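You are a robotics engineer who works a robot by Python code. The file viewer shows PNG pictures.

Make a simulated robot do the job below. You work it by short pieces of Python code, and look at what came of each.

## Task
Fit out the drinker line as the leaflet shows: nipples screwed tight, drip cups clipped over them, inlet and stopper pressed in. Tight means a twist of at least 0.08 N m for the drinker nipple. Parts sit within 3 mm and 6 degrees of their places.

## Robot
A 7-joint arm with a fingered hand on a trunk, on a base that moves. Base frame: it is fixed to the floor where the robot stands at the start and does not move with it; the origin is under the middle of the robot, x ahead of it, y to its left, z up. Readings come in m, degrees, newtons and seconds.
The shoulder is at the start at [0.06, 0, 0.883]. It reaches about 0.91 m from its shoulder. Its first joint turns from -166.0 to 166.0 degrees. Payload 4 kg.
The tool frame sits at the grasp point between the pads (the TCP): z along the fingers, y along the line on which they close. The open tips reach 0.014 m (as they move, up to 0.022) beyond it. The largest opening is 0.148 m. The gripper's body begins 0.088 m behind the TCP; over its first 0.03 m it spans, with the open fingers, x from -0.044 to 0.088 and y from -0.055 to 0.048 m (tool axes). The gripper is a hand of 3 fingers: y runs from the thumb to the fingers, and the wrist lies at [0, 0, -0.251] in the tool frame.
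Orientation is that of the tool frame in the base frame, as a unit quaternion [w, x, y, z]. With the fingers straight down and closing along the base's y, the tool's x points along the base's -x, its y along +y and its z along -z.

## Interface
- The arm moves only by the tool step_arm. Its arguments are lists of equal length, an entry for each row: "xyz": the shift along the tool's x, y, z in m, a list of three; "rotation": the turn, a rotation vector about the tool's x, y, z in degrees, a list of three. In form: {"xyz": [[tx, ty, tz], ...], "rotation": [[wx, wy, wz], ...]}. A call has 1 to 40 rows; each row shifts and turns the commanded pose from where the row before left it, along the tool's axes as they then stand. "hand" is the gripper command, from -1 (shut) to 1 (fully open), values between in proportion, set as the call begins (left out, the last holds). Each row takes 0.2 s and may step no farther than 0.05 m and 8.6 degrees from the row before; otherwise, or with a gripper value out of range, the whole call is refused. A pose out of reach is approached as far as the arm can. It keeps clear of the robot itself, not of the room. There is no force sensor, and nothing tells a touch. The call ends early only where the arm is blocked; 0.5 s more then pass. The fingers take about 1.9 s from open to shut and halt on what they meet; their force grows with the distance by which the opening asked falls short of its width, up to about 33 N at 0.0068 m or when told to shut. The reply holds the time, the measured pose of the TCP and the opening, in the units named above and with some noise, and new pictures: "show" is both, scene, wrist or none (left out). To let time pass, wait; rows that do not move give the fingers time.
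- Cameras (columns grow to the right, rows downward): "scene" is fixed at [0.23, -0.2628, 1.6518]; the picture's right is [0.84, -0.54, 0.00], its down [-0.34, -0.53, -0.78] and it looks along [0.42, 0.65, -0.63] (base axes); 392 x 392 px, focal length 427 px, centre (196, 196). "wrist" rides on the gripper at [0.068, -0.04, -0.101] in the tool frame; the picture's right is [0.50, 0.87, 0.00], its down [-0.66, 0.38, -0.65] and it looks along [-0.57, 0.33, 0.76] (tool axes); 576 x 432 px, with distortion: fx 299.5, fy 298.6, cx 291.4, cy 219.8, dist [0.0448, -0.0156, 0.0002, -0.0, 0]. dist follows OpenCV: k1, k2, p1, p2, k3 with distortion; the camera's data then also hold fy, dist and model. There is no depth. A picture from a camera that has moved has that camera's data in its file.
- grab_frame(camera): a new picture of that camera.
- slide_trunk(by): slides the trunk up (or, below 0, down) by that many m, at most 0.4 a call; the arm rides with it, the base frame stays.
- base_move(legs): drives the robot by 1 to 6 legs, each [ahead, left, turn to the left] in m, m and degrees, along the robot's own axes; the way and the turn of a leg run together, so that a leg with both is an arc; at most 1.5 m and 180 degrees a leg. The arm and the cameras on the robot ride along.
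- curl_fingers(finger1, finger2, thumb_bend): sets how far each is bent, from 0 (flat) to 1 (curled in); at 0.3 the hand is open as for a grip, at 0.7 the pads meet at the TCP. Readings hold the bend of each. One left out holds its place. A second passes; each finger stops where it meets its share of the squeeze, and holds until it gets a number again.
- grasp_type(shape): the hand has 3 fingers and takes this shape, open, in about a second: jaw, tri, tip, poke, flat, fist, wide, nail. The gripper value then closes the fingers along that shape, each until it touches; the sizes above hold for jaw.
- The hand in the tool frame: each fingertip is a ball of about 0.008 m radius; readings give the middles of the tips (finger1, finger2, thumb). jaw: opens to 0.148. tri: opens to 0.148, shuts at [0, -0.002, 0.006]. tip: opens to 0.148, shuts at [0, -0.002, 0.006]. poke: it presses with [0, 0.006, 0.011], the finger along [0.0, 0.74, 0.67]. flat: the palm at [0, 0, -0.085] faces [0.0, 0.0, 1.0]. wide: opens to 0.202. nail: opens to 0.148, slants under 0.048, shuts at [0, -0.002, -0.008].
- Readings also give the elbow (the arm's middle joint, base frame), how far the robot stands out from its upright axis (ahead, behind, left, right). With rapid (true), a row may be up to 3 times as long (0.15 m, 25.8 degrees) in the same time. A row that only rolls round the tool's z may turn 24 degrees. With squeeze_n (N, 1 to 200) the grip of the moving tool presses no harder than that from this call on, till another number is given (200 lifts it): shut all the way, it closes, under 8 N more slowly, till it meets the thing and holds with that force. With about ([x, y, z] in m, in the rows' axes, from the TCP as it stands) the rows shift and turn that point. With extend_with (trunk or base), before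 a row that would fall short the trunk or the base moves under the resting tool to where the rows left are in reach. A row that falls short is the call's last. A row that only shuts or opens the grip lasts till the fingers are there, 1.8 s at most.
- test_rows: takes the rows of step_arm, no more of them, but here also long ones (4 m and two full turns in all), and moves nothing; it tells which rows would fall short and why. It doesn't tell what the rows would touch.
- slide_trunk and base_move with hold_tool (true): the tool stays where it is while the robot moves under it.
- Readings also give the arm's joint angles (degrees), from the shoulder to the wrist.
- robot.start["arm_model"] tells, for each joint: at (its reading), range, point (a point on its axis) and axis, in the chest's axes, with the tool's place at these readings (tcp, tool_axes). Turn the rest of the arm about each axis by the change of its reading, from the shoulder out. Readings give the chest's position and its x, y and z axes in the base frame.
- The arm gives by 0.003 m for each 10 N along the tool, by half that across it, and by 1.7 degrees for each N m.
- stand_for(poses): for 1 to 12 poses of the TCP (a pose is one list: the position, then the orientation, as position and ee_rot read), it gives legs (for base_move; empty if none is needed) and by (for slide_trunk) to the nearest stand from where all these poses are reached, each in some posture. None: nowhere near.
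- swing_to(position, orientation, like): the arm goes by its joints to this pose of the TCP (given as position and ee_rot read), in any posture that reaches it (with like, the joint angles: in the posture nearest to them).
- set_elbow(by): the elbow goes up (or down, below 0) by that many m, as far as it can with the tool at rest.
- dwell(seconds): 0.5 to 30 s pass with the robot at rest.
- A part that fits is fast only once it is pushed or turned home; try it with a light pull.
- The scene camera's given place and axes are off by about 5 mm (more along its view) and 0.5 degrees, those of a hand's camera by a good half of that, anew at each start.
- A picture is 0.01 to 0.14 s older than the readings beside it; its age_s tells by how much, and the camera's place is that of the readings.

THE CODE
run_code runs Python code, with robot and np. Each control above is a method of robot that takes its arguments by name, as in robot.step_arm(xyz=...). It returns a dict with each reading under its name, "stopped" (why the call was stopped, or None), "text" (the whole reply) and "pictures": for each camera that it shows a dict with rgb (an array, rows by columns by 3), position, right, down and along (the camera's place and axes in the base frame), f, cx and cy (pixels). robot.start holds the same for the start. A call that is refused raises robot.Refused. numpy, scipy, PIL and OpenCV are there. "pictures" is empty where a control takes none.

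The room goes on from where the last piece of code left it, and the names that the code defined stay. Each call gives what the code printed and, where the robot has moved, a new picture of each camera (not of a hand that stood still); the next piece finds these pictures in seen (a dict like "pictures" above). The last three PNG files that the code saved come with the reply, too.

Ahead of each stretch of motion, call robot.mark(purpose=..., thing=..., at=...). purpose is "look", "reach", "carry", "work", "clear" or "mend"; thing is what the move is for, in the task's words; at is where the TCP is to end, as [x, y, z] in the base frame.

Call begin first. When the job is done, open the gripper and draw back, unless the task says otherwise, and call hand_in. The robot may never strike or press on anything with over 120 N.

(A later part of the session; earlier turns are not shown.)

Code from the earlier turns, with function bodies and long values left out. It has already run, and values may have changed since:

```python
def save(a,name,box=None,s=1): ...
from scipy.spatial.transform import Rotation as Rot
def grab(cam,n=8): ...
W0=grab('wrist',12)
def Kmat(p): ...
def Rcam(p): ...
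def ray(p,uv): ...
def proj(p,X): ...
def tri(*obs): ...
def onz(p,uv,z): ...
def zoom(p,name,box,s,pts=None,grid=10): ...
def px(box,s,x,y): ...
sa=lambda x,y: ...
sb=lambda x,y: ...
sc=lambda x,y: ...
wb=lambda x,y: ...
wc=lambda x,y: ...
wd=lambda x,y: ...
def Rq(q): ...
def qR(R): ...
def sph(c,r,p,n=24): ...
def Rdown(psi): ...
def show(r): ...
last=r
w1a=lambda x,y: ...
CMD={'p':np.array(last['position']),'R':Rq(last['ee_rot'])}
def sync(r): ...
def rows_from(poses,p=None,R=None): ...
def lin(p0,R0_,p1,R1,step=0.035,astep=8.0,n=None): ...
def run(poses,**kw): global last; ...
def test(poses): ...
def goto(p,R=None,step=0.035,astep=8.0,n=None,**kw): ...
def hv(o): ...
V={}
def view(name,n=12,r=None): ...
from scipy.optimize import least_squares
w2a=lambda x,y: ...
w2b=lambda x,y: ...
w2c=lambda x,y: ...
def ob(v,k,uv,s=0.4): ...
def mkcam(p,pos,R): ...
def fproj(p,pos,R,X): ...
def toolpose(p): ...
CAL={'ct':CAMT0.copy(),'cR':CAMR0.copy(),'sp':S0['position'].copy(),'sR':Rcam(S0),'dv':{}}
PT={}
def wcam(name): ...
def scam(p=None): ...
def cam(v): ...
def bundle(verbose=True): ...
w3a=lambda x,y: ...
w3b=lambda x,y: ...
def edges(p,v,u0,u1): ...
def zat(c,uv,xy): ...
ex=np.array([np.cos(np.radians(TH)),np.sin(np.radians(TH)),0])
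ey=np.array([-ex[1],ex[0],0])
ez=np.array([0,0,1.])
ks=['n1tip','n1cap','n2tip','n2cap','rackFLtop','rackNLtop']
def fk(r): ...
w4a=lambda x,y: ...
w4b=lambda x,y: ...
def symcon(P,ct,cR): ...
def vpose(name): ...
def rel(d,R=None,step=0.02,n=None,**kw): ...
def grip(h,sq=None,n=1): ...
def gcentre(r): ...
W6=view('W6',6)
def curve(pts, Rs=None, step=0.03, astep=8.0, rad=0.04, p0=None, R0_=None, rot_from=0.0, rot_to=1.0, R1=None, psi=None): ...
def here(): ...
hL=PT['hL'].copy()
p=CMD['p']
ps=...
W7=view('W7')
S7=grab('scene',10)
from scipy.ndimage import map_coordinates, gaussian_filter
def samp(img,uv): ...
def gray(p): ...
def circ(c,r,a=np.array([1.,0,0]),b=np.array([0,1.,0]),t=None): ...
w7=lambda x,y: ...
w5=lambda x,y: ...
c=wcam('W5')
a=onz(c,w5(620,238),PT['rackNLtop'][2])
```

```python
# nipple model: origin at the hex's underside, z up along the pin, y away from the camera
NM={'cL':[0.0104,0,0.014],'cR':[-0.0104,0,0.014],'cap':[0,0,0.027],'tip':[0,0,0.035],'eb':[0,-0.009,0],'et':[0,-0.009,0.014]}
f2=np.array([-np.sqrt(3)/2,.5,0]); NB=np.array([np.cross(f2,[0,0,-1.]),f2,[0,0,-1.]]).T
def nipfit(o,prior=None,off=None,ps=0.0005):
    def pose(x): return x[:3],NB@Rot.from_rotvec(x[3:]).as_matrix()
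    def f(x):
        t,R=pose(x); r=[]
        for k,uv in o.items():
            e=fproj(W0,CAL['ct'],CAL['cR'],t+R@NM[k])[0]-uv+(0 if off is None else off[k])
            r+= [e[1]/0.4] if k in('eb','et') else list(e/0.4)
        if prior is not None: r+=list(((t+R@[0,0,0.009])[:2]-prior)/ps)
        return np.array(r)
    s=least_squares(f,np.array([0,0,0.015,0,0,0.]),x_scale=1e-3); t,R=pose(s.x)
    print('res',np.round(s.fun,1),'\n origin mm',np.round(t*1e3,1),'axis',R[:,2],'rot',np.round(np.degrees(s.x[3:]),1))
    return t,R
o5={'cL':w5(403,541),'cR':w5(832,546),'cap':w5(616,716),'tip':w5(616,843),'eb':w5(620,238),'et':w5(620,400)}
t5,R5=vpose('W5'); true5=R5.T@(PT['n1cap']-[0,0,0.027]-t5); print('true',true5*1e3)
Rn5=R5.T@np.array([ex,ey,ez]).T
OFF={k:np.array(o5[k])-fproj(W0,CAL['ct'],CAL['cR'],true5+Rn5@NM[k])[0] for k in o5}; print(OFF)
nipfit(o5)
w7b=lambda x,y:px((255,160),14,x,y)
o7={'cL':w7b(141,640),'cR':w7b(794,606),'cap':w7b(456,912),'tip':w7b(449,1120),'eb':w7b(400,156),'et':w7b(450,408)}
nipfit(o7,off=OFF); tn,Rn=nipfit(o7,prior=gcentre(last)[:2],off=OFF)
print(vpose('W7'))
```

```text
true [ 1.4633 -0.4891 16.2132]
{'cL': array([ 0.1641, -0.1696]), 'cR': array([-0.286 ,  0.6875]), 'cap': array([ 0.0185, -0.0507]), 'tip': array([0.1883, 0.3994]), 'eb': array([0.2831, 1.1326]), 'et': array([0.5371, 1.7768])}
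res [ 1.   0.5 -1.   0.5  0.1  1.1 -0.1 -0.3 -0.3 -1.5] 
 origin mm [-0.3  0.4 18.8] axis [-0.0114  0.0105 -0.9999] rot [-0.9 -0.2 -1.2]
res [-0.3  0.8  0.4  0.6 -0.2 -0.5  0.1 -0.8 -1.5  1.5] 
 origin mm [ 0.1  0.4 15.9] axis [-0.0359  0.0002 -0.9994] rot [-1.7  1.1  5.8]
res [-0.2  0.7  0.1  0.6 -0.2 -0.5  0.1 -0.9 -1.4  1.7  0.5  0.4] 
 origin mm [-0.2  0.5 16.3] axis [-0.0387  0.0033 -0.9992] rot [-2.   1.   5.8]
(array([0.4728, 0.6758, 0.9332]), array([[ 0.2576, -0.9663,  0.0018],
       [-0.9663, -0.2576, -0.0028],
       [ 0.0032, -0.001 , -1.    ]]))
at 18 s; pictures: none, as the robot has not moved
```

```python
t,R=vpose('W7'); CMD['p']=t.copy()
tgt=PT['hL']-R@np.array([-0.0001,0.0005,0]); tgt[2]=0.909
goto(tgt,step=0.01)
W8=view('W8',8); c=wcam('W8'); print(toolpose(W8)[0],tgt)
zoom(W8,'a.png',(230,120,350,250),10,np.vstack([proj(c,circ(PT['hL'],0.0107)),proj(c,circ(PT['hL'],0.0056,t=np.linspace(0,6.28,24)))]))
```

```text
t 18.6 pos [0.4768, 0.6762, 0.9106] err mm [1.  0.8 1.6] rot err [-0.16 -0.02 -0.05] open 0.0161 bend [0.67, 0.67, 0.67] q [26.4, 26.0, 44.7, 120.8, -27.0, 43.4, -151.4] chest [0.0583, 0.5425, 1.0823]
[0.4761 0.6756 0.91  ] [0.4758 0.6754 0.909 ]
at 19 s; pictures: scene, wrist, a.png
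```

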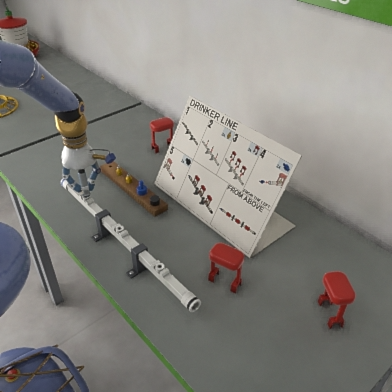

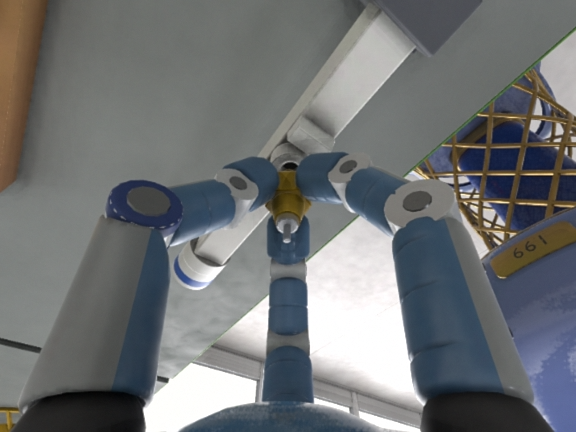

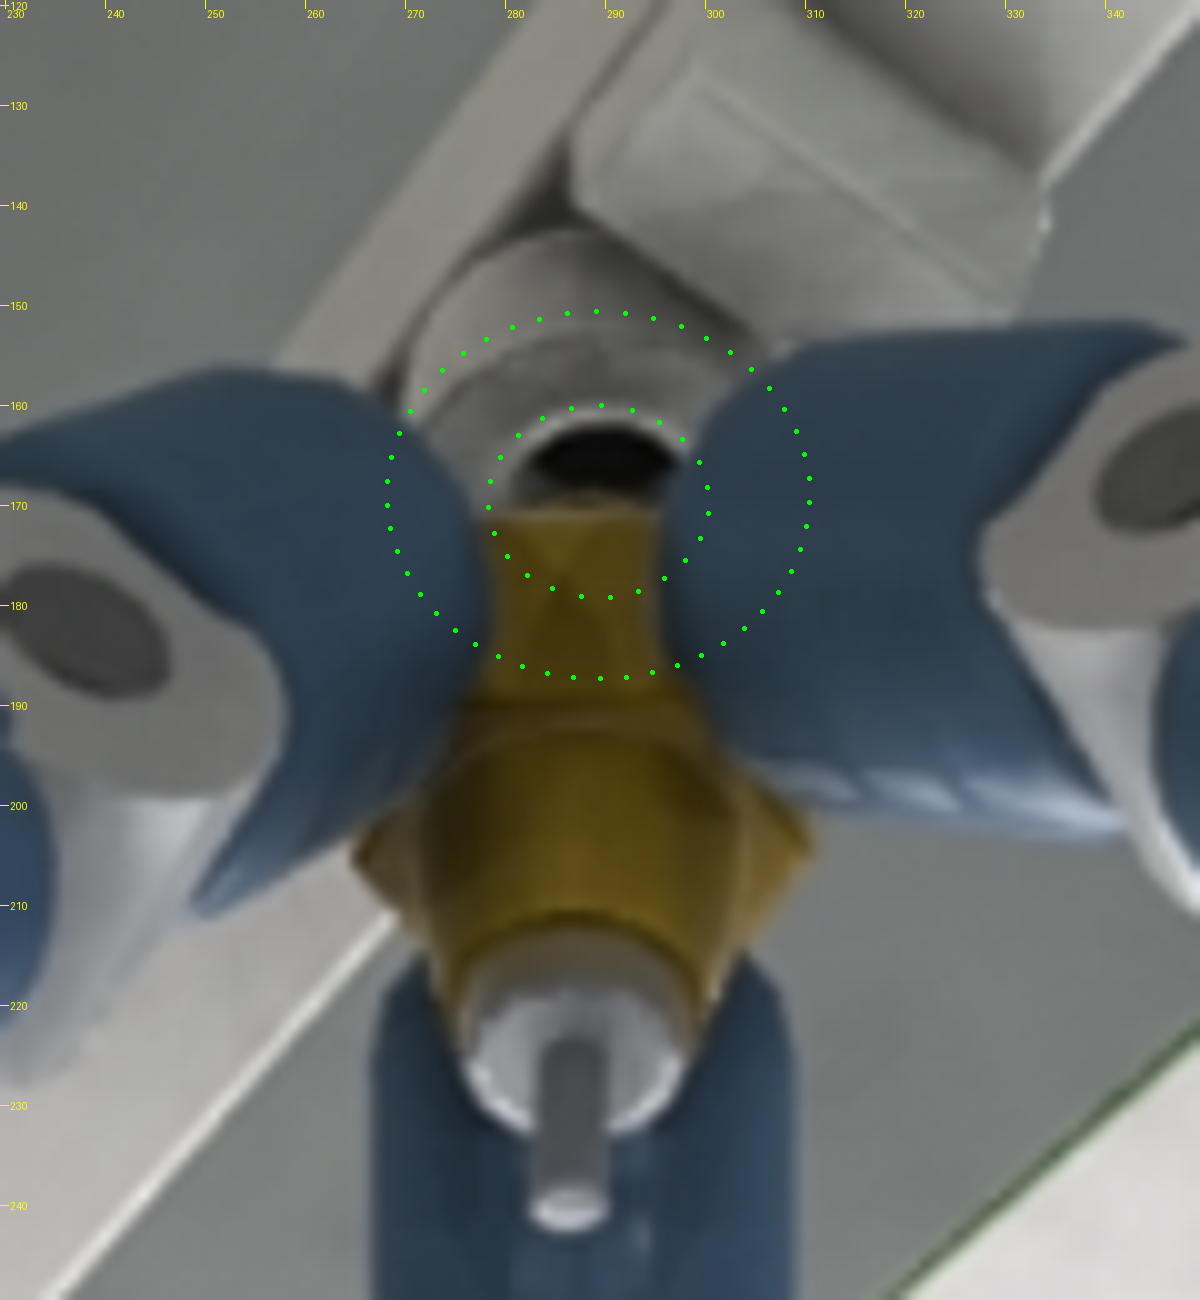

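```python
def nview(name,n=8,pts=None,box=(230,120,350,250),s=9,f='a.png'):
    p=view(name,n); c=wcam(name); t=toolpose(p)[0]
    print(name,'tcp',t,'tips',last['fingertips'],gcentre(last))
    zoom(p,f,box,s,None if pts is None else proj(c,pts)); return p
def bosspts(h): return np.vstack([circ(h,0.0105,t=np.linspace(0,6.28,24)),circ(h,0.0056,t=np.linspace(0,6.28,12))])
robot.mark(purpose='carry',thing='drinker nipple',at=[0.4758,0.6754,0.899])
rel([-0.0003,0.0002,-0.0105],n=4)
nview('W9',pts=bosspts(PT['hL']))
```

```text
t 19.9 pos [0.4776, 0.6748, 0.9006] err mm [ 2.1 -0.8  2.1] rot err [-0.07 -0.09 -0.21] open 0.0178 bend [0.68, 0.67, 0.66] q [25.6, 26.9, 43.8, 121.2, -28.1, 42.2, -150.4] chest [0.0583, 0.5423, 1.0824]
W9 tcp [0.4771 0.6746 0.9009] tips [[0.0122, 0.0063, 0.0045], [-0.013, 0.0076, 0.0031], [0.0007, -0.013, 0.0046]] [-0.0008  0.0009  0.0139]
at 20 s; pictures: scene, wrist, a.png
```

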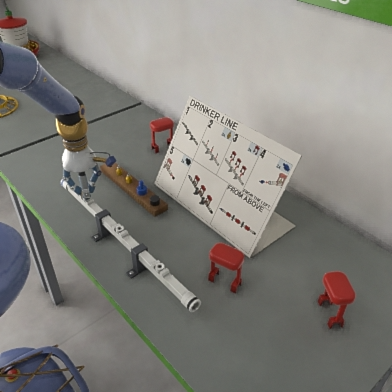

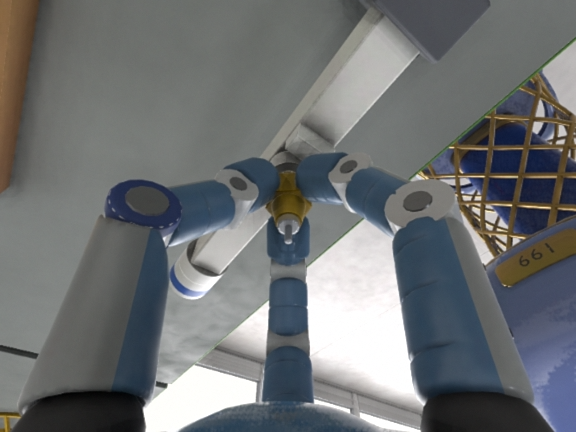

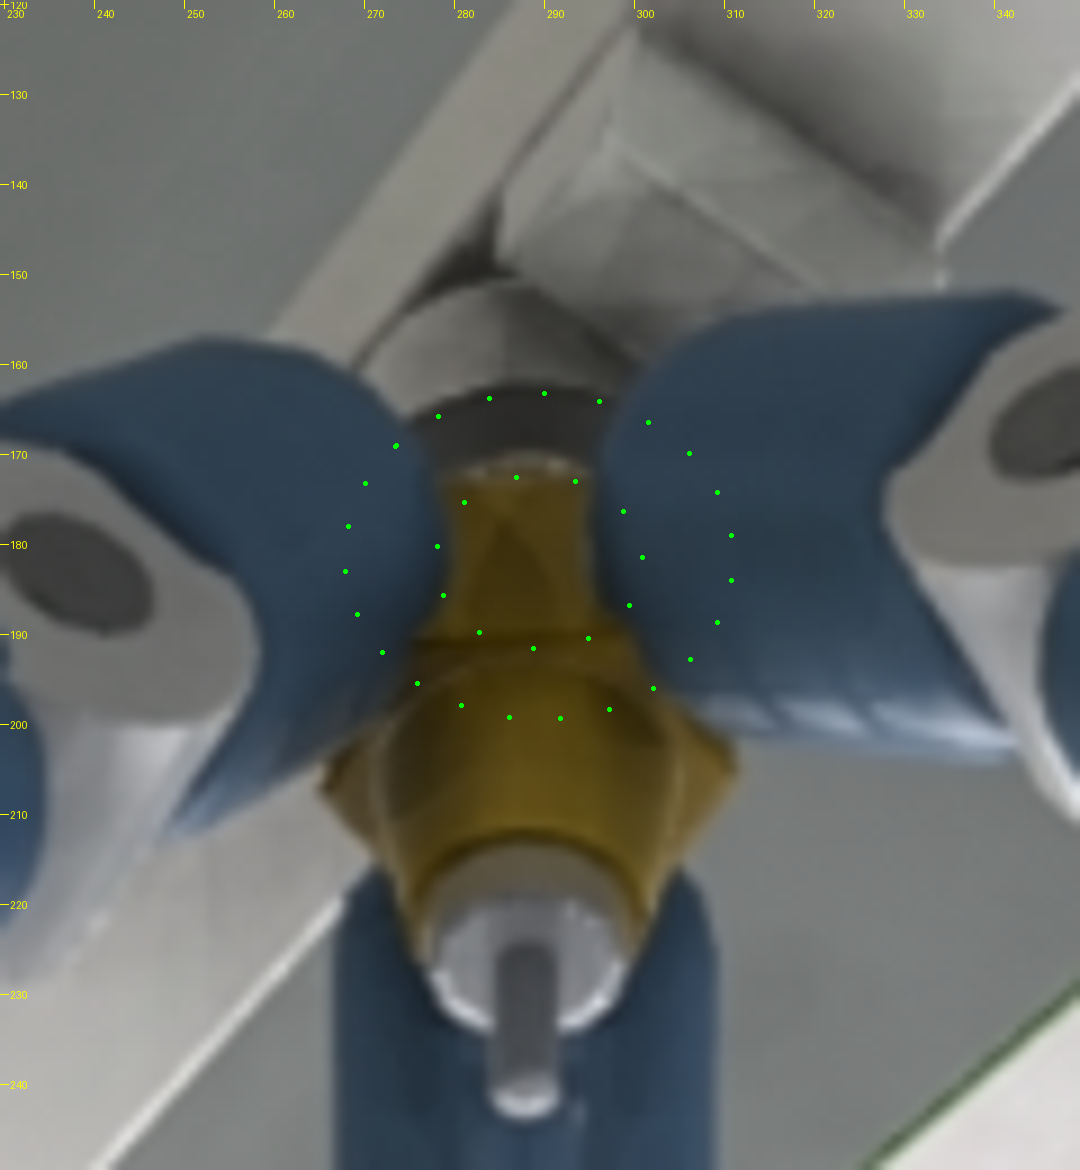

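```python
robot.mark(purpose='work',thing='drinker nipple',at=[0.4758,0.6754,0.897])
rel([-0.0012,0.0006,-0.002],n=2)
nview('W10',pts=bosspts(PT['hL'])); print(fk(last)[0])
```

```text
t 20.8 pos [0.4773, 0.6748, 0.9003] err mm [ 3.  -1.4  3.8] rot err [-0.14 -0.18 -0.21] open 0.0178 bend [0.68, 0.67, 0.66] q [25.5, 26.8, 43.8, 121.4, -28.2, 42.0, -150.2] chest [0.0584, 0.5421, 1.0823]
W10 tcp [0.4771 0.6747 0.9007] tips [[0.011, 0.0052, 0.0046], [-0.013, 0.0076, 0.0031], [0.0007, -0.013, 0.0046]] [-0.0017  0.0004  0.0134]
[0.4775 0.6765 0.9018]
at 21 s; pictures: scene, wrist, a.png
```

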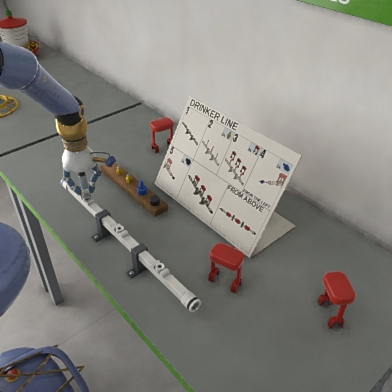

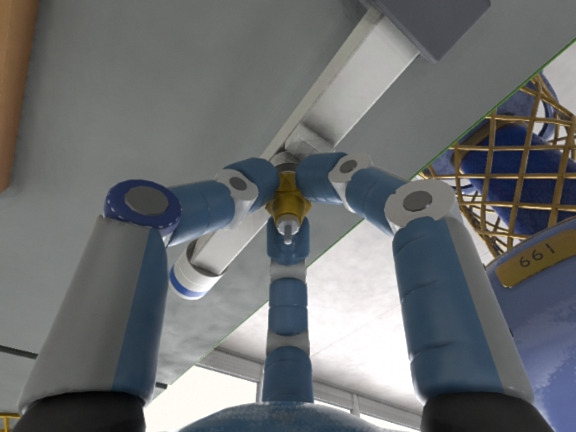

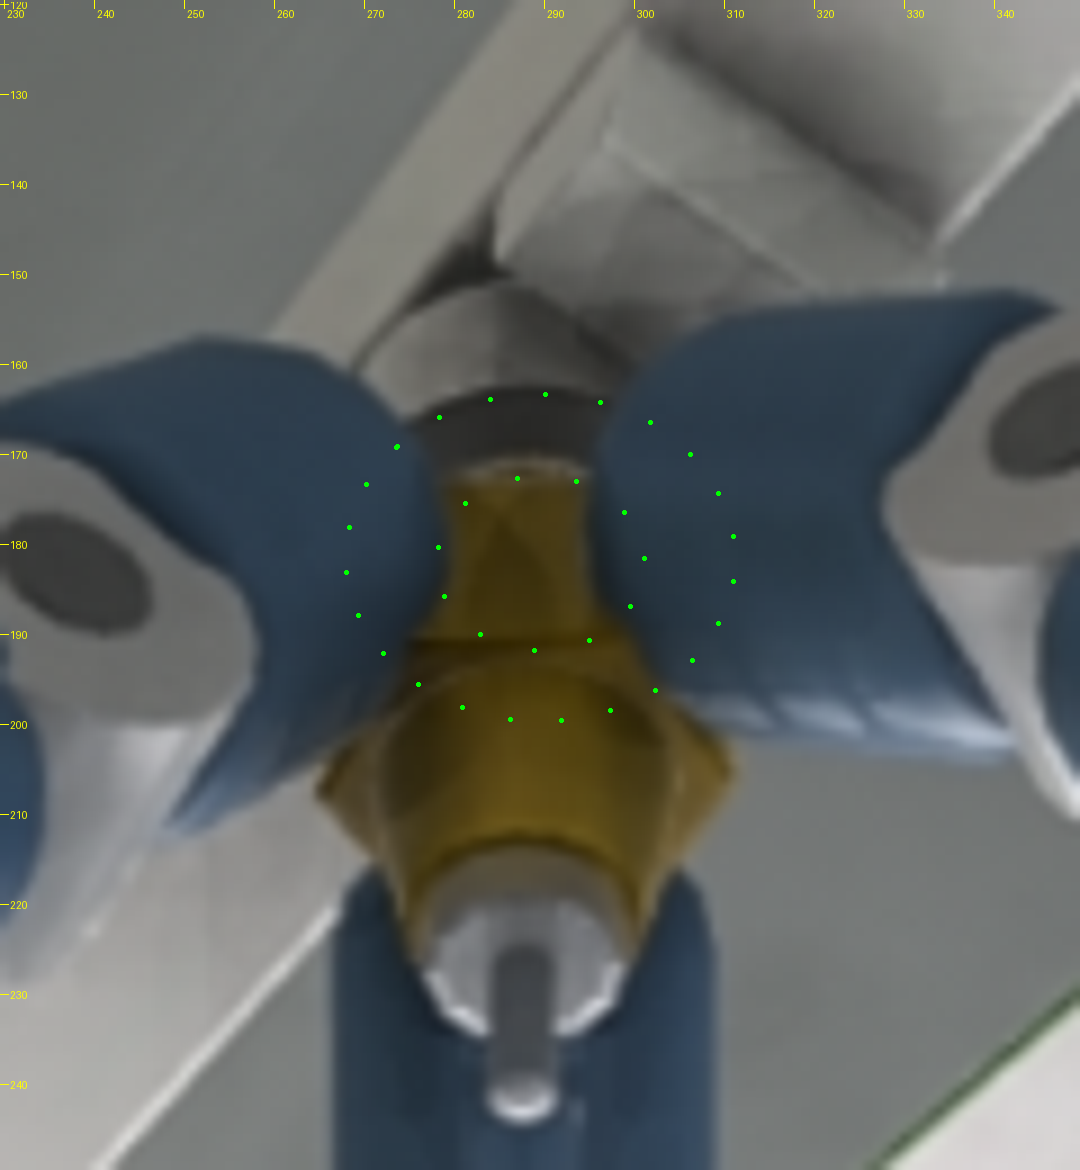

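```python
def twist(deg,dz=0.0,per=20,dxy=(0,0),**kw):
    n=int(np.ceil(abs(deg)/per)); p=CMD['p'].copy(); R=CMD['R']
    return run([(p+np.array([dxy[0],dxy[1],dz])*i/n,R@Rot.from_euler('z',deg*i/n,degrees=True).as_matrix()) for i in range(1,n+1)],**kw)
twist(120,-0.0008,per=15)
nview('W11',pts=bosspts(PT['hL'])); print(fk(last)[0])
```

```text
t 22.9 pos [0.4738, 0.6754, 0.9006] err mm [-0.5 -0.8  4.9] rot err [-0.14 -0.21  0.07] open 0.0184 bend [0.68, 0.67, 0.66] q [2.0, 21.3, 15.7, 121.7, -9.4, 38.0, -47.0] chest [0.0566, 0.5401, 1.0823]
W11 tcp [0.4737 0.6752 0.9004] tips [[0.0118, 0.0051, 0.0043], [-0.0144, 0.007, 0.0028], [0.0007, -0.013, 0.0046]] [-0.0018  0.0009  0.0139]
[0.4742 0.6749 0.9007]
at 23 s; pictures: scene, wrist, a.png
```

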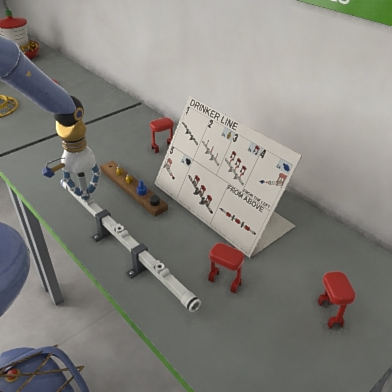

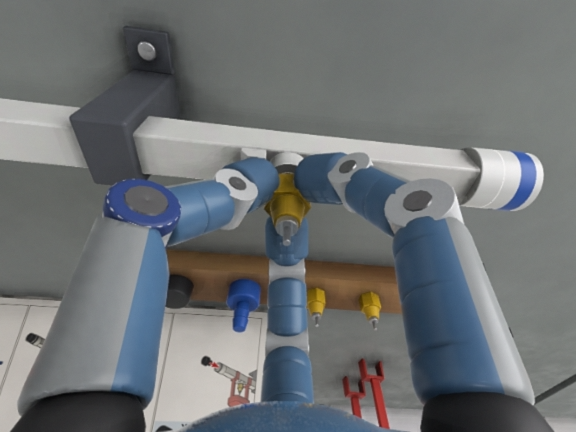

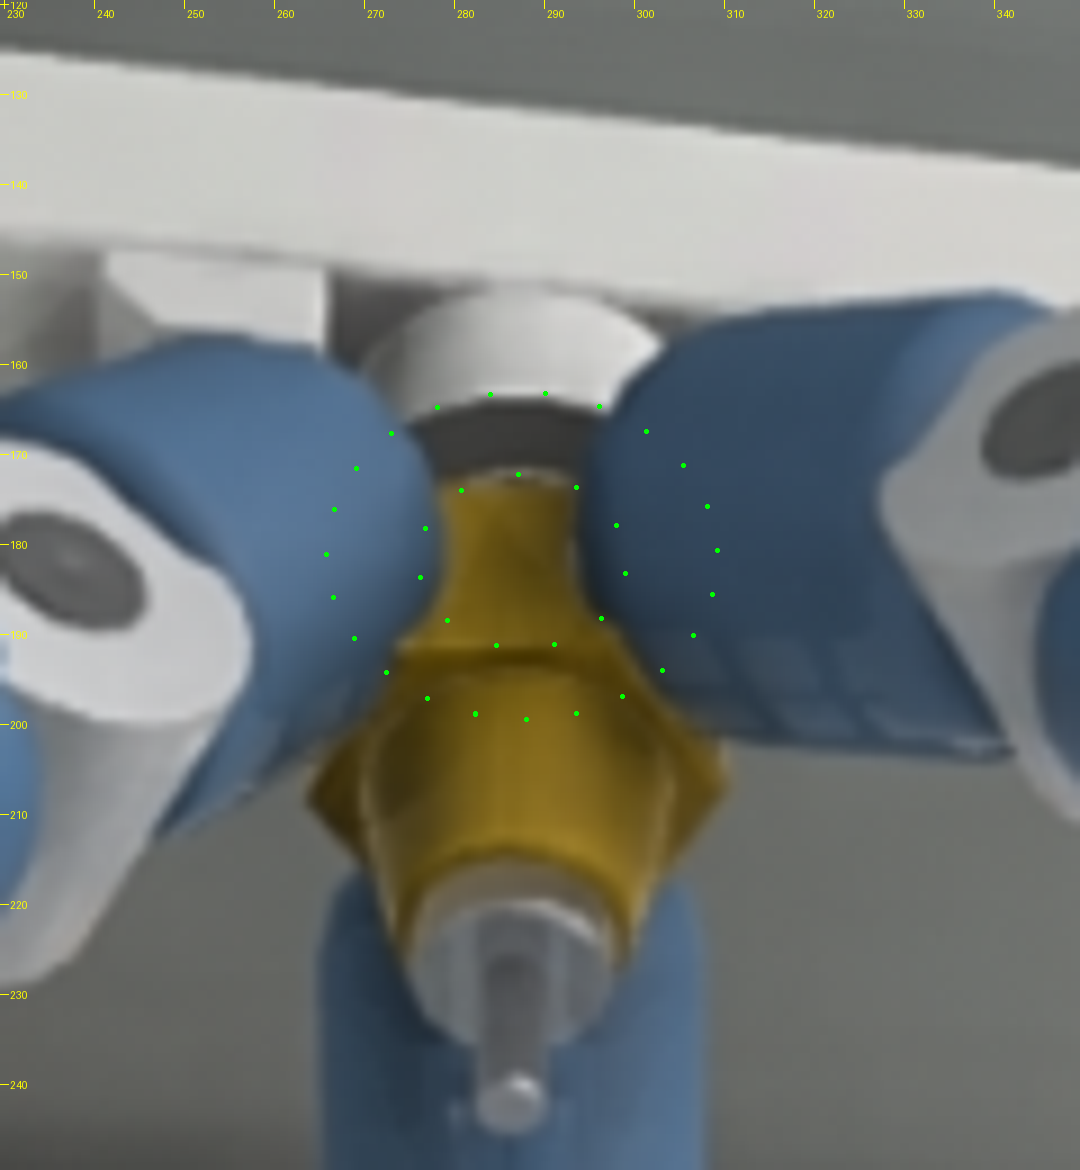

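```python
print([l for l in last['text'].split('\n') if 'allow' in l or 'robot x' in l])
twist(210,0,per=18)
nview('W12',pts=bosspts(PT['hL'])); print(fk(last)[0])
print([l for l in last['text'].split('\n') if 'allow' in l or 'robot x' in l])
```

```text
["joints allow a turn about the tool's z of: [280.0, -170.0]", 'robot x, y, heading: [0.0582, 0.5421, 7.8]']
t 25.8 pos [0.4767, 0.6754, 0.8991] err mm [ 2.4 -0.8  3.4] rot err [-0.13 -0.32 -0.03] open 0.0184 bend [0.68, 0.67, 0.66] q [-39.3, 23.9, -32.4, 121.5, 19.9, 39.3, 136.6] chest [0.0577, 0.5394, 1.0821]
W12 tcp [0.4764 0.6749 0.8992] tips [[0.0118, 0.0051, 0.0043], [-0.0139, 0.0082, 0.0037], [0.0007, -0.013, 0.0046]] [-0.0019  0.001   0.014 ]
[0.4777 0.6739 0.9   ]
["joints allow a turn about the tool's z of: [70.0, -360.0]", 'robot x, y, heading: [0.0582, 0.5421, 7.8]']
at 26 s; pictures: scene, wrist, a.png
```

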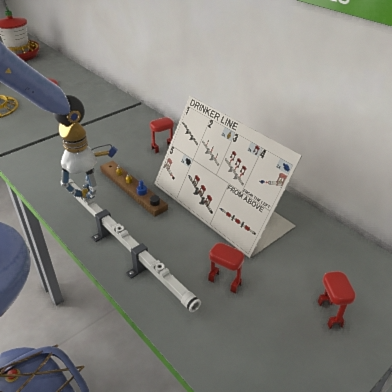

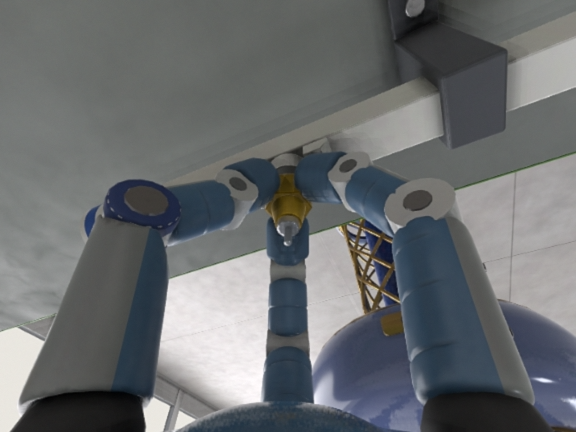

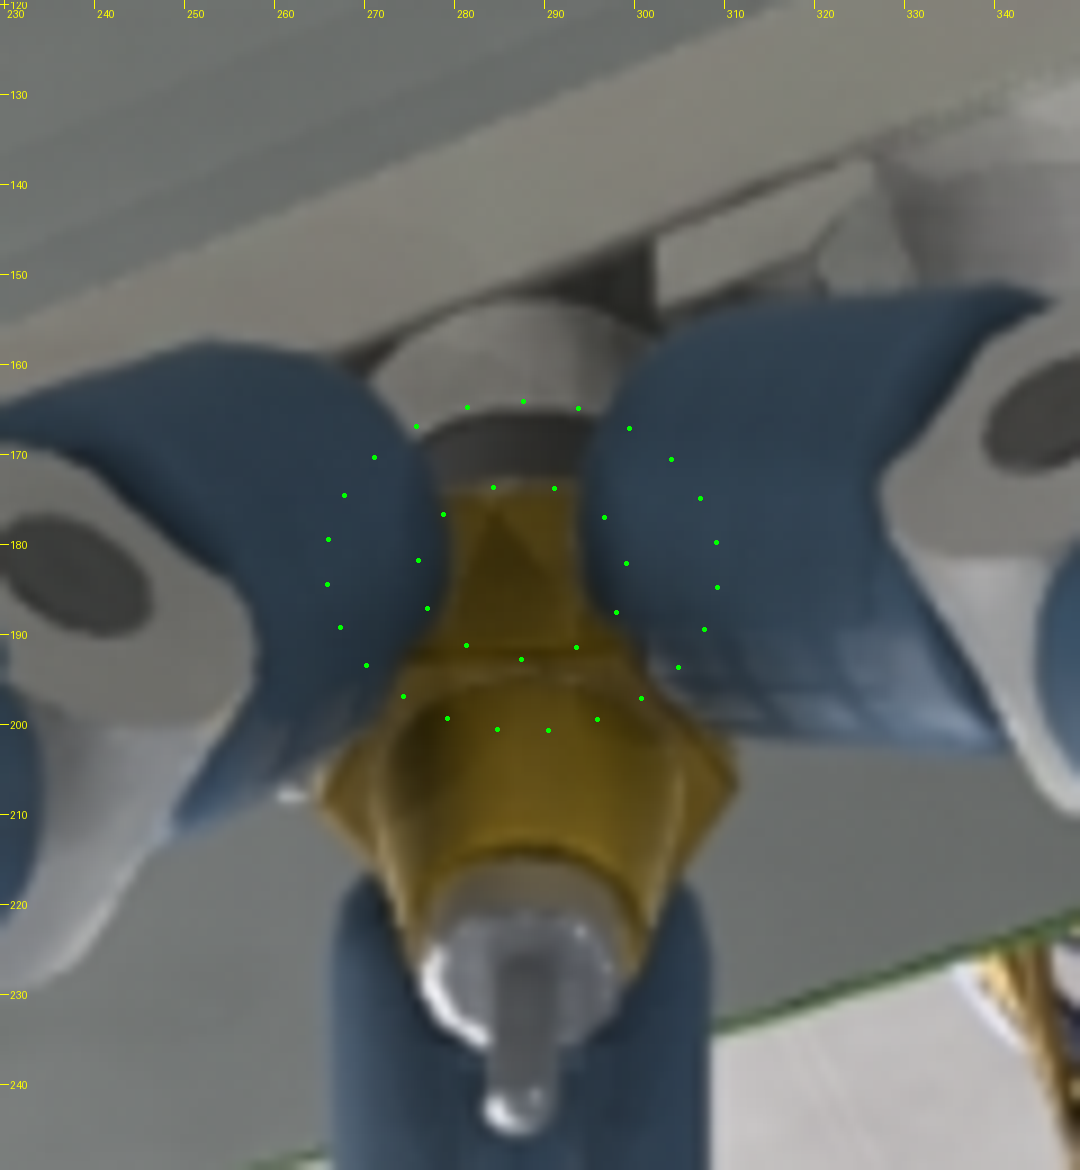

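```python
def unwind(deg,dz=0.0,dxy=(0,0),o=0.036):
    n=int(np.ceil(abs(deg)/23.5)); p=CMD['p'].copy(); R=CMD['R']
    ps=[(p,R)]+[(p+np.array([dxy[0],dxy[1],dz])*min(1,i/3),R@Rot.from_euler('z',-deg*i/n,degrees=True).as_matrix()) for i in range(1,n+1)]
    return run(ps,hand=hv(o))
robot.mark(purpose='work',thing='drinker nipple',at=[0.4758,0.6754,0.898])
unwind(334,0.002,(-0.0007,0.0003))
nview('W13',pts=np.vstack([bosspts(PT['hL']),PT['hL']+[0,0,0.0043+0.027],PT['hL']+[0,0,0.0043+0.035]]))
```

```text
t 30.3 pos [0.4754, 0.6766, 0.8963] err mm [ 1.8  0.1 -1.4] rot err [-0.2  -0.28  0.38] open 0.0363 bend [0.6, 0.6, 0.6] q [25.6, 27.5, 44.4, 121.6, -29.4, 41.9, -153.3] chest [0.0573, 0.5402, 1.0813]
W13 tcp [0.4751 0.6764 0.8969] tips [[0.0223, 0.0132, 0.006], [-0.0212, 0.0134, 0.0062], [0.0002, -0.0247, 0.0057]] [0.0005 0.0005 0.0252]
at 30 s; pictures: scene, wrist, a.png
```

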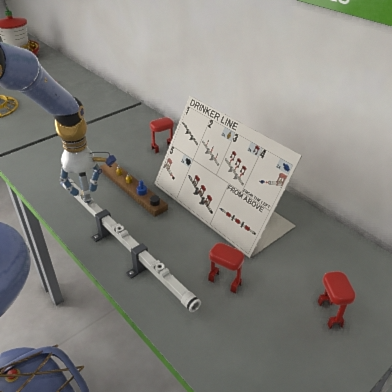

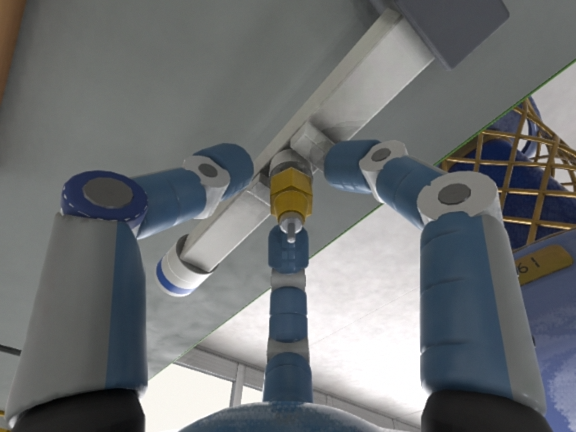

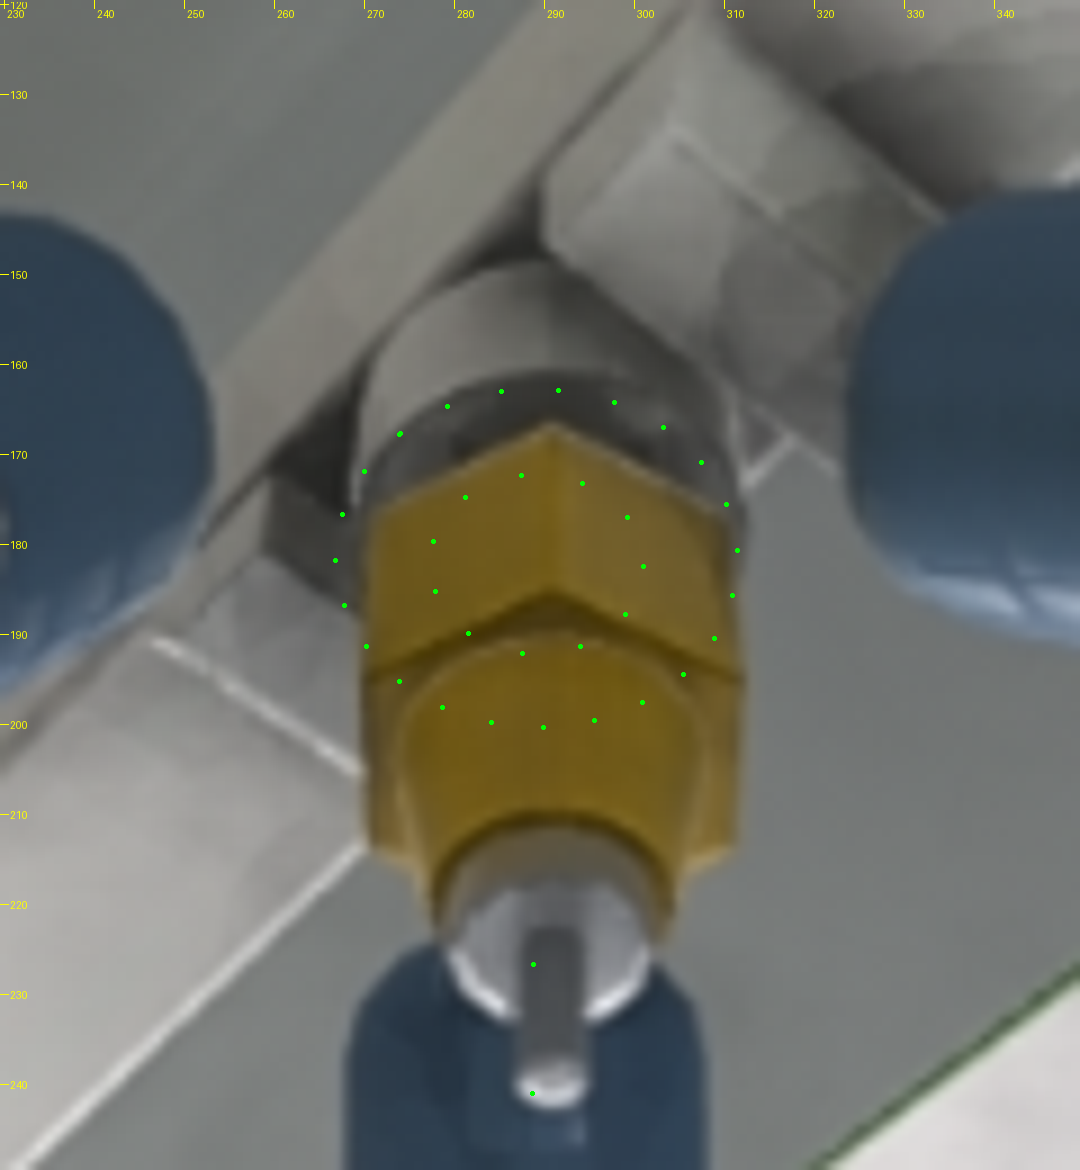

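```python
twist(-30,0.0015,dxy=(0,-0.0013))
grip(-1,18)
nview('W14',pts=bosspts(PT['hL']),f='a.png')
twist(180,-0.0012,per=18)
nview('W15',pts=bosspts(PT['hL']),f='b.png')
```

```text
t 31.1 pos [0.4739, 0.6765, 0.8994] err mm [0.3 1.3 0.2] rot err [-0.17  0.19  0.4 ] open 0.0363 bend [0.6, 0.6, 0.6] q [36.5, 34.1, 58.9, 121.6, -41.1, 47.3, -173.3] chest [0.0572, 0.5413, 1.0828]
t 32.7 pos [0.4731, 0.6765, 0.9005] err mm [-0.5  1.3  1.3] rot err [-0.21  0.08 -0.22] open 0.0131 bend [0.66, 0.68, 0.66] q [36.4, 34.1, 58.7, 121.6, -41.0, 47.2, -173.1] chest [0.0575, 0.5408, 1.0828]
[[0.0127, 0.0069, 0.005], [-0.0106, 0.0076, 0.0052], [0.0, -0.0136, 0.0052]]
W14 tcp [0.473  0.6757 0.9005] tips [[0.0127, 0.0069, 0.005], [-0.0106, 0.0076, 0.0052], [0.0, -0.0136, 0.0052]] [0.0008 0.0001 0.0137]
t 35.2 pos [0.4768, 0.6752, 0.898] err mm [ 3.2 -0.   0. ] rot err [ 0.03 -0.25 -0.33] open 0.0132 bend [0.67, 0.67, 0.66] q [4.8, 21.7, 18.8, 121.9, -11.4, 37.7, -19.0] chest [0.0576, 0.5408, 1.0823]
W15 tcp [0.476  0.6749 0.8985] tips [[0.0112, 0.007, 0.0066], [-0.0124, 0.0064, 0.0047], [0.0, -0.0136, 0.0052]] [-0.0004 -0.      0.0136]
at 35 s; pictures: scene, wrist, a.png, b.png
```

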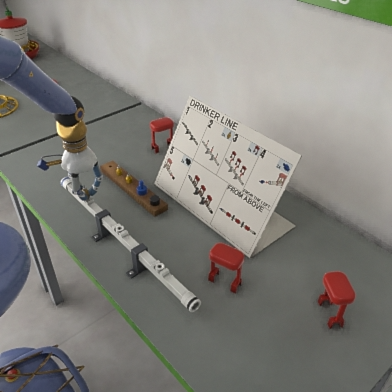

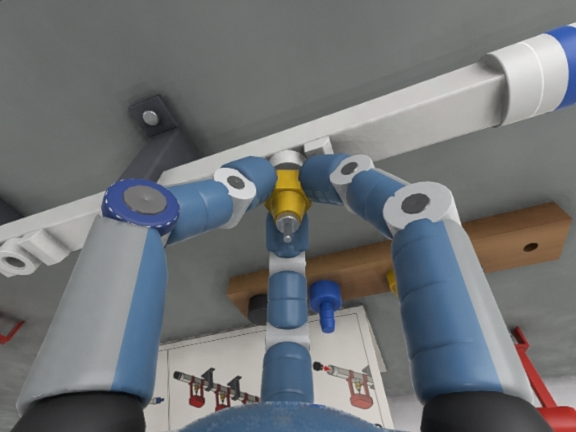

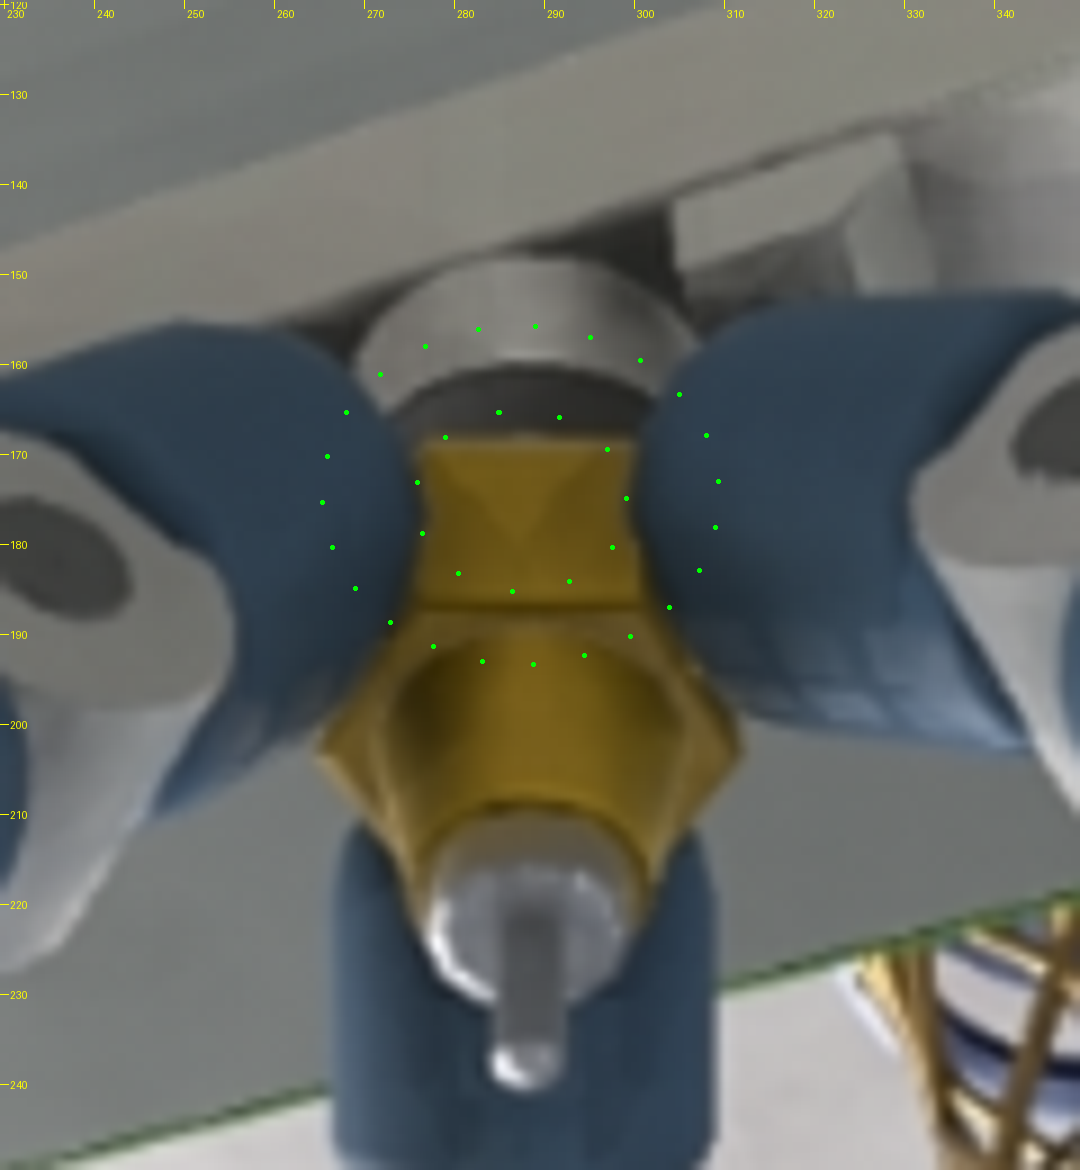

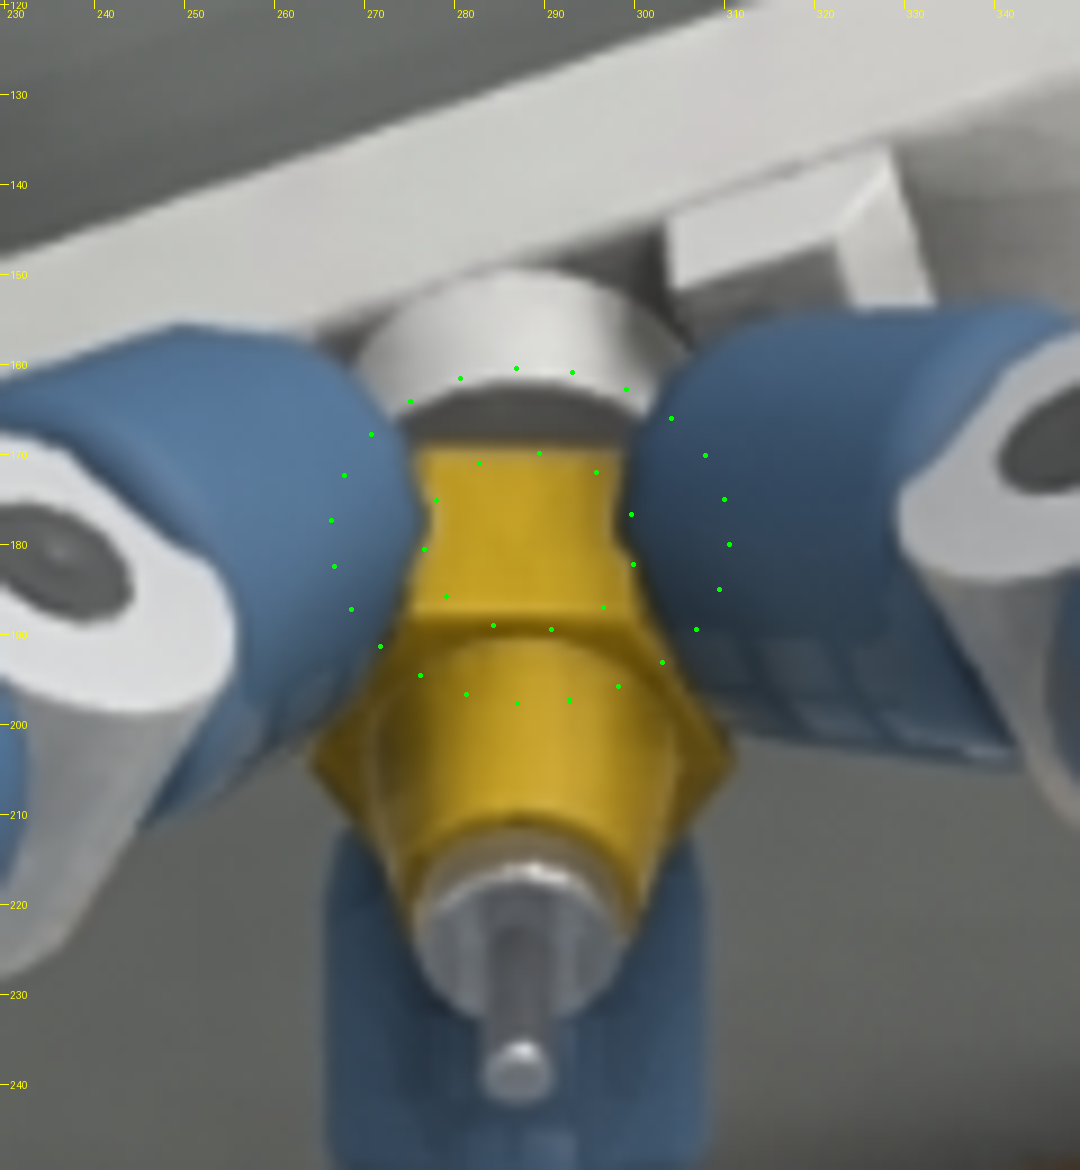

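```python
twist(180,-0.0012,per=20)
nview('W16',pts=bosspts(PT['hL']),f='a.png')
print([l for l in last['text'].split('\n') if 'allow' in l or 'robot x' in l])
```

```text
t 37.5 pos [0.4749, 0.6751, 0.8978] err mm [ 1.3 -0.1  1. ] rot err [-0.01 -0.36  0.04] open 0.0131 bend [0.67, 0.68, 0.66] q [-31.2, 22.2, -22.6, 122.0, 13.4, 37.8, 138.4] chest [0.0569, 0.5408, 1.0816]
W16 tcp [0.4747 0.6751 0.8978] tips [[0.0112, 0.007, 0.0066], [-0.0105, 0.0058, 0.0049], [0.0, -0.0136, 0.0052]] [ 0.0007 -0.0007  0.0129]
["joints allow a turn about the tool's z of: [80.0, -360.0]", 'robot x, y, heading: [0.0582, 0.5421, 7.8]']
at 37 s; pictures: scene, wrist, a.png
```

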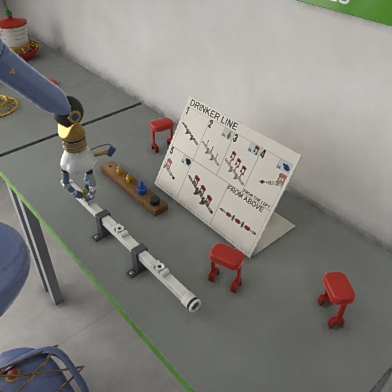

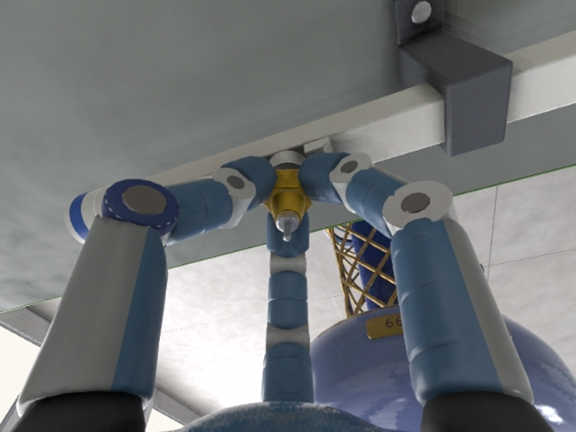

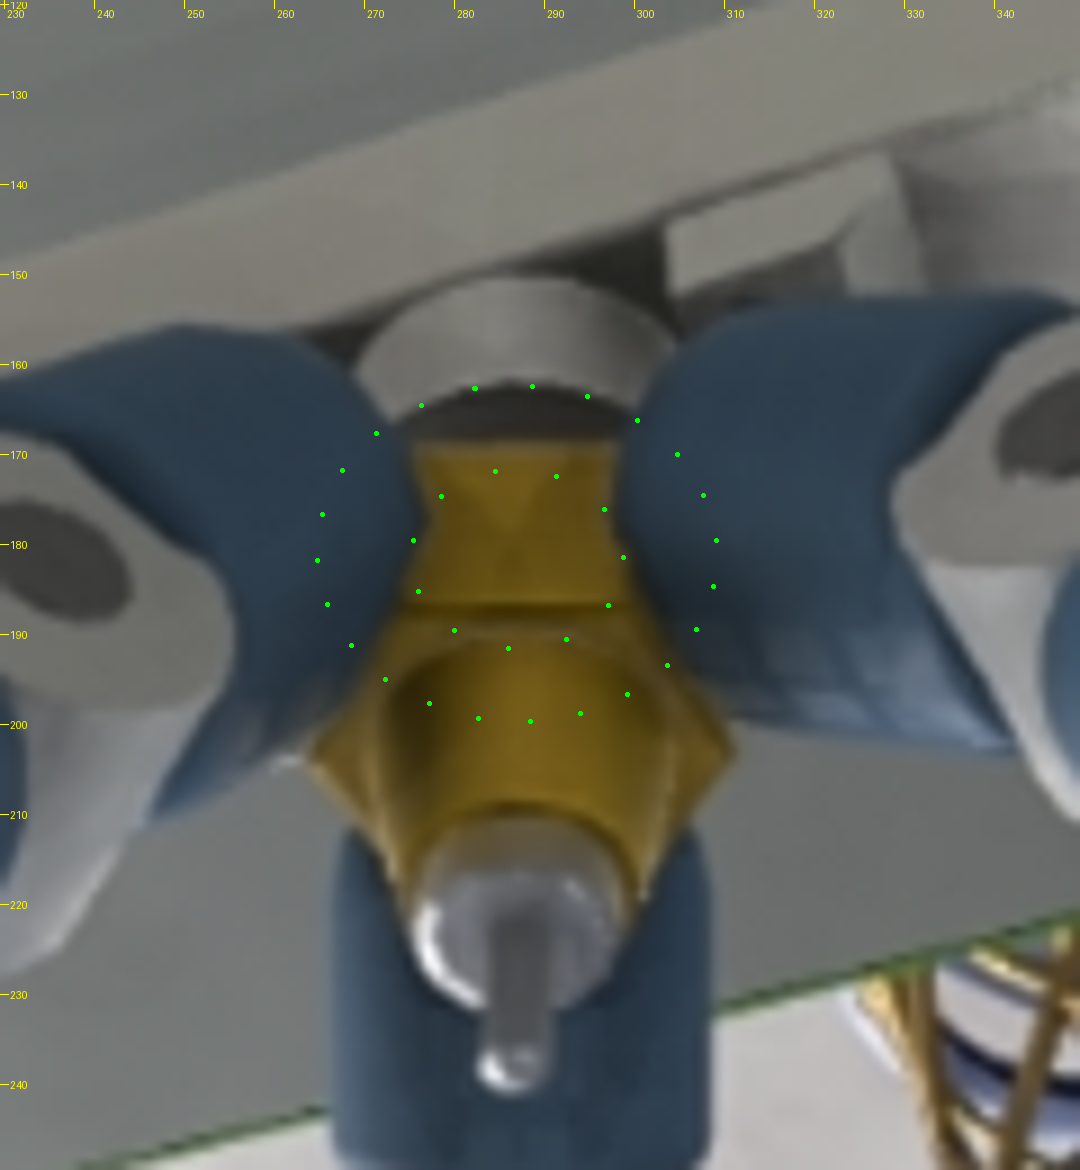

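```python
def gapm(p):
    im=p['rgb'].astype(float); yel=(im[...,0]+im[...,1])/2-im[...,2]
    Y=yel[155:180,283:291].mean(1); th=(Y[:4].mean()+Y[-5:].mean())/2; i=np.argmax(Y>th); vh=155+i-(Y[i]-th)/(Y[i]-Y[i-1])
    g=im[...,2][150:int(vh)+1,284:291].mean(1); d=-np.gradient(g); d[-2:]=0; j=np.argmax(d[:-1]); w=np.clip(d[max(j-1,0):j+2],0,None); vr=150+(w*np.arange(max(j-1,0),j+2)).sum()/w.sum()
    m=(yel[192:218,255:322]>np.percentile(yel[192:218,255:322],98)*0.3); 
    cs=[]
    for sgn in(-1,1):
        ys,xs=np.nonzero(m); x0=(sgn*xs).max(); k=sgn*xs>=x0-2; cs.append((255+sgn*x0,192+ys[k].mean()))
    ang=np.degrees(np.arctan2((cs[0][1]-cs[1][1])/0.8,cs[1][0]-cs[0][0]))
    print('hex edge %.1f rim %.1f gap %.1f px; corners'%(vh,vr,vh-vr),np.round(cs,1).tolist(),'lag %.1f'%ang); return vh-vr,ang
for k in ['W10','W11','W12','W14','W15','W16']: gapm(V[k])
twist(20,-0.0001)
unwind(360,0.0003)
grip(-1,18)
gapm(nview('W17',pts=bosspts(PT['hL']),f='a.png'))
twist(180,-0.001,per=20)
gapm(nview('W18',pts=bosspts(PT['hL']),f='b.png'))
```

```text
hex edge 172.2 rim 162.4 gap 9.7 px; corners [[265.0, 207.0], [311.0, 205.6]] lag 2.2
hex edge 173.2 rim 163.8 gap 9.4 px; corners [[265.0, 206.6], [310.0, 206.0]] lag 0.9
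hex edge 173.8 rim 165.1 gap 8.7 px; corners [[265.0, 208.1], [311.0, 206.0]] lag 3.2
hex edge 168.7 rim 159.9 gap 8.8 px; corners [[265.0, 203.0], [311.0, 202.5]] lag 0.8
hex edge 169.7 rim 162.0 gap 7.7 px; corners [[265.0, 203.5], [310.0, 203.6]] lag -0.1
hex edge 169.2 rim 162.1 gap 7.1 px; corners [[264.0, 204.0], [311.0, 202.5]] lag 2.2
t 38.3 pos [0.4748, 0.6751, 0.8978] err mm [ 1.2 -0.1  1.1] rot err [-0.22 -0.14 -0.24] open 0.0137 bend [0.67, 0.68, 0.66] q [-35.3, 22.9, -27.4, 121.9, 16.5, 38.5, 155.8] chest [0.0572, 0.5409, 1.0817]
t 43.2 pos [0.4753, 0.6734, 0.8979] err mm [ 1.7 -1.8  0.9] rot err [-0.22 -0.14  0.17] open 0.0367 bend [0.6, 0.6, 0.6] q [35.3, 32.9, 56.7, 121.8, -39.4, 46.0, -154.9] chest [0.0572, 0.5406, 1.0812]
t 44.7 pos [0.4751, 0.6735, 0.8977] err mm [ 1.5 -1.7  0.7] rot err [-0.1   0.06 -0.18] open 0.0138 bend [0.67, 0.67, 0.66] q [35.3, 32.9, 56.6, 121.8, -39.3, 45.9, -154.6] chest [0.0571, 0.5408, 1.0812]
[[0.0122, 0.0069, 0.0065], [-0.0128, 0.0069, 0.0054], [0.0, -0.0152, 0.0059]]
W17 tcp [0.4748 0.6736 0.8978] tips [[0.0122, 0.0069, 0.0065], [-0.0128, 0.0069, 0.0054], [0.0, -0.0152, 0.0059]] [-0.0003 -0.0006  0.0146]
hex edge 170.5 rim 163.7 gap 6.7 px; corners [[262.0, 204.2], [309.0, 204.1]] lag 0.3
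t 47.0 pos [0.4745, 0.6746, 0.8946] err mm [ 0.9 -0.6 -1.4] rot err [-0.06 -0.1  -0.75] open 0.0138 bend [0.67, 0.67, 0.66] q [0.4, 21.4, 13.7, 122.0, -8.3, 37.3, -1.4] chest [0.0574, 0.5408, 1.0812]
W18 tcp [0.4745 0.6748 0.8952] tips [[0.0102, 0.008, 0.0049], [-0.012, 0.0083, 0.0048], [-0.0005, -0.013, 0.0054]] [-0.001   0.0005  0.0135]
hex edge 171.8 rim 166.0 gap 5.8 px; corners [[265.0, 205.5], [310.0, 205.1]] lag 0.7
at 47 s; pictures: scene, wrist, a.png, b.png
```

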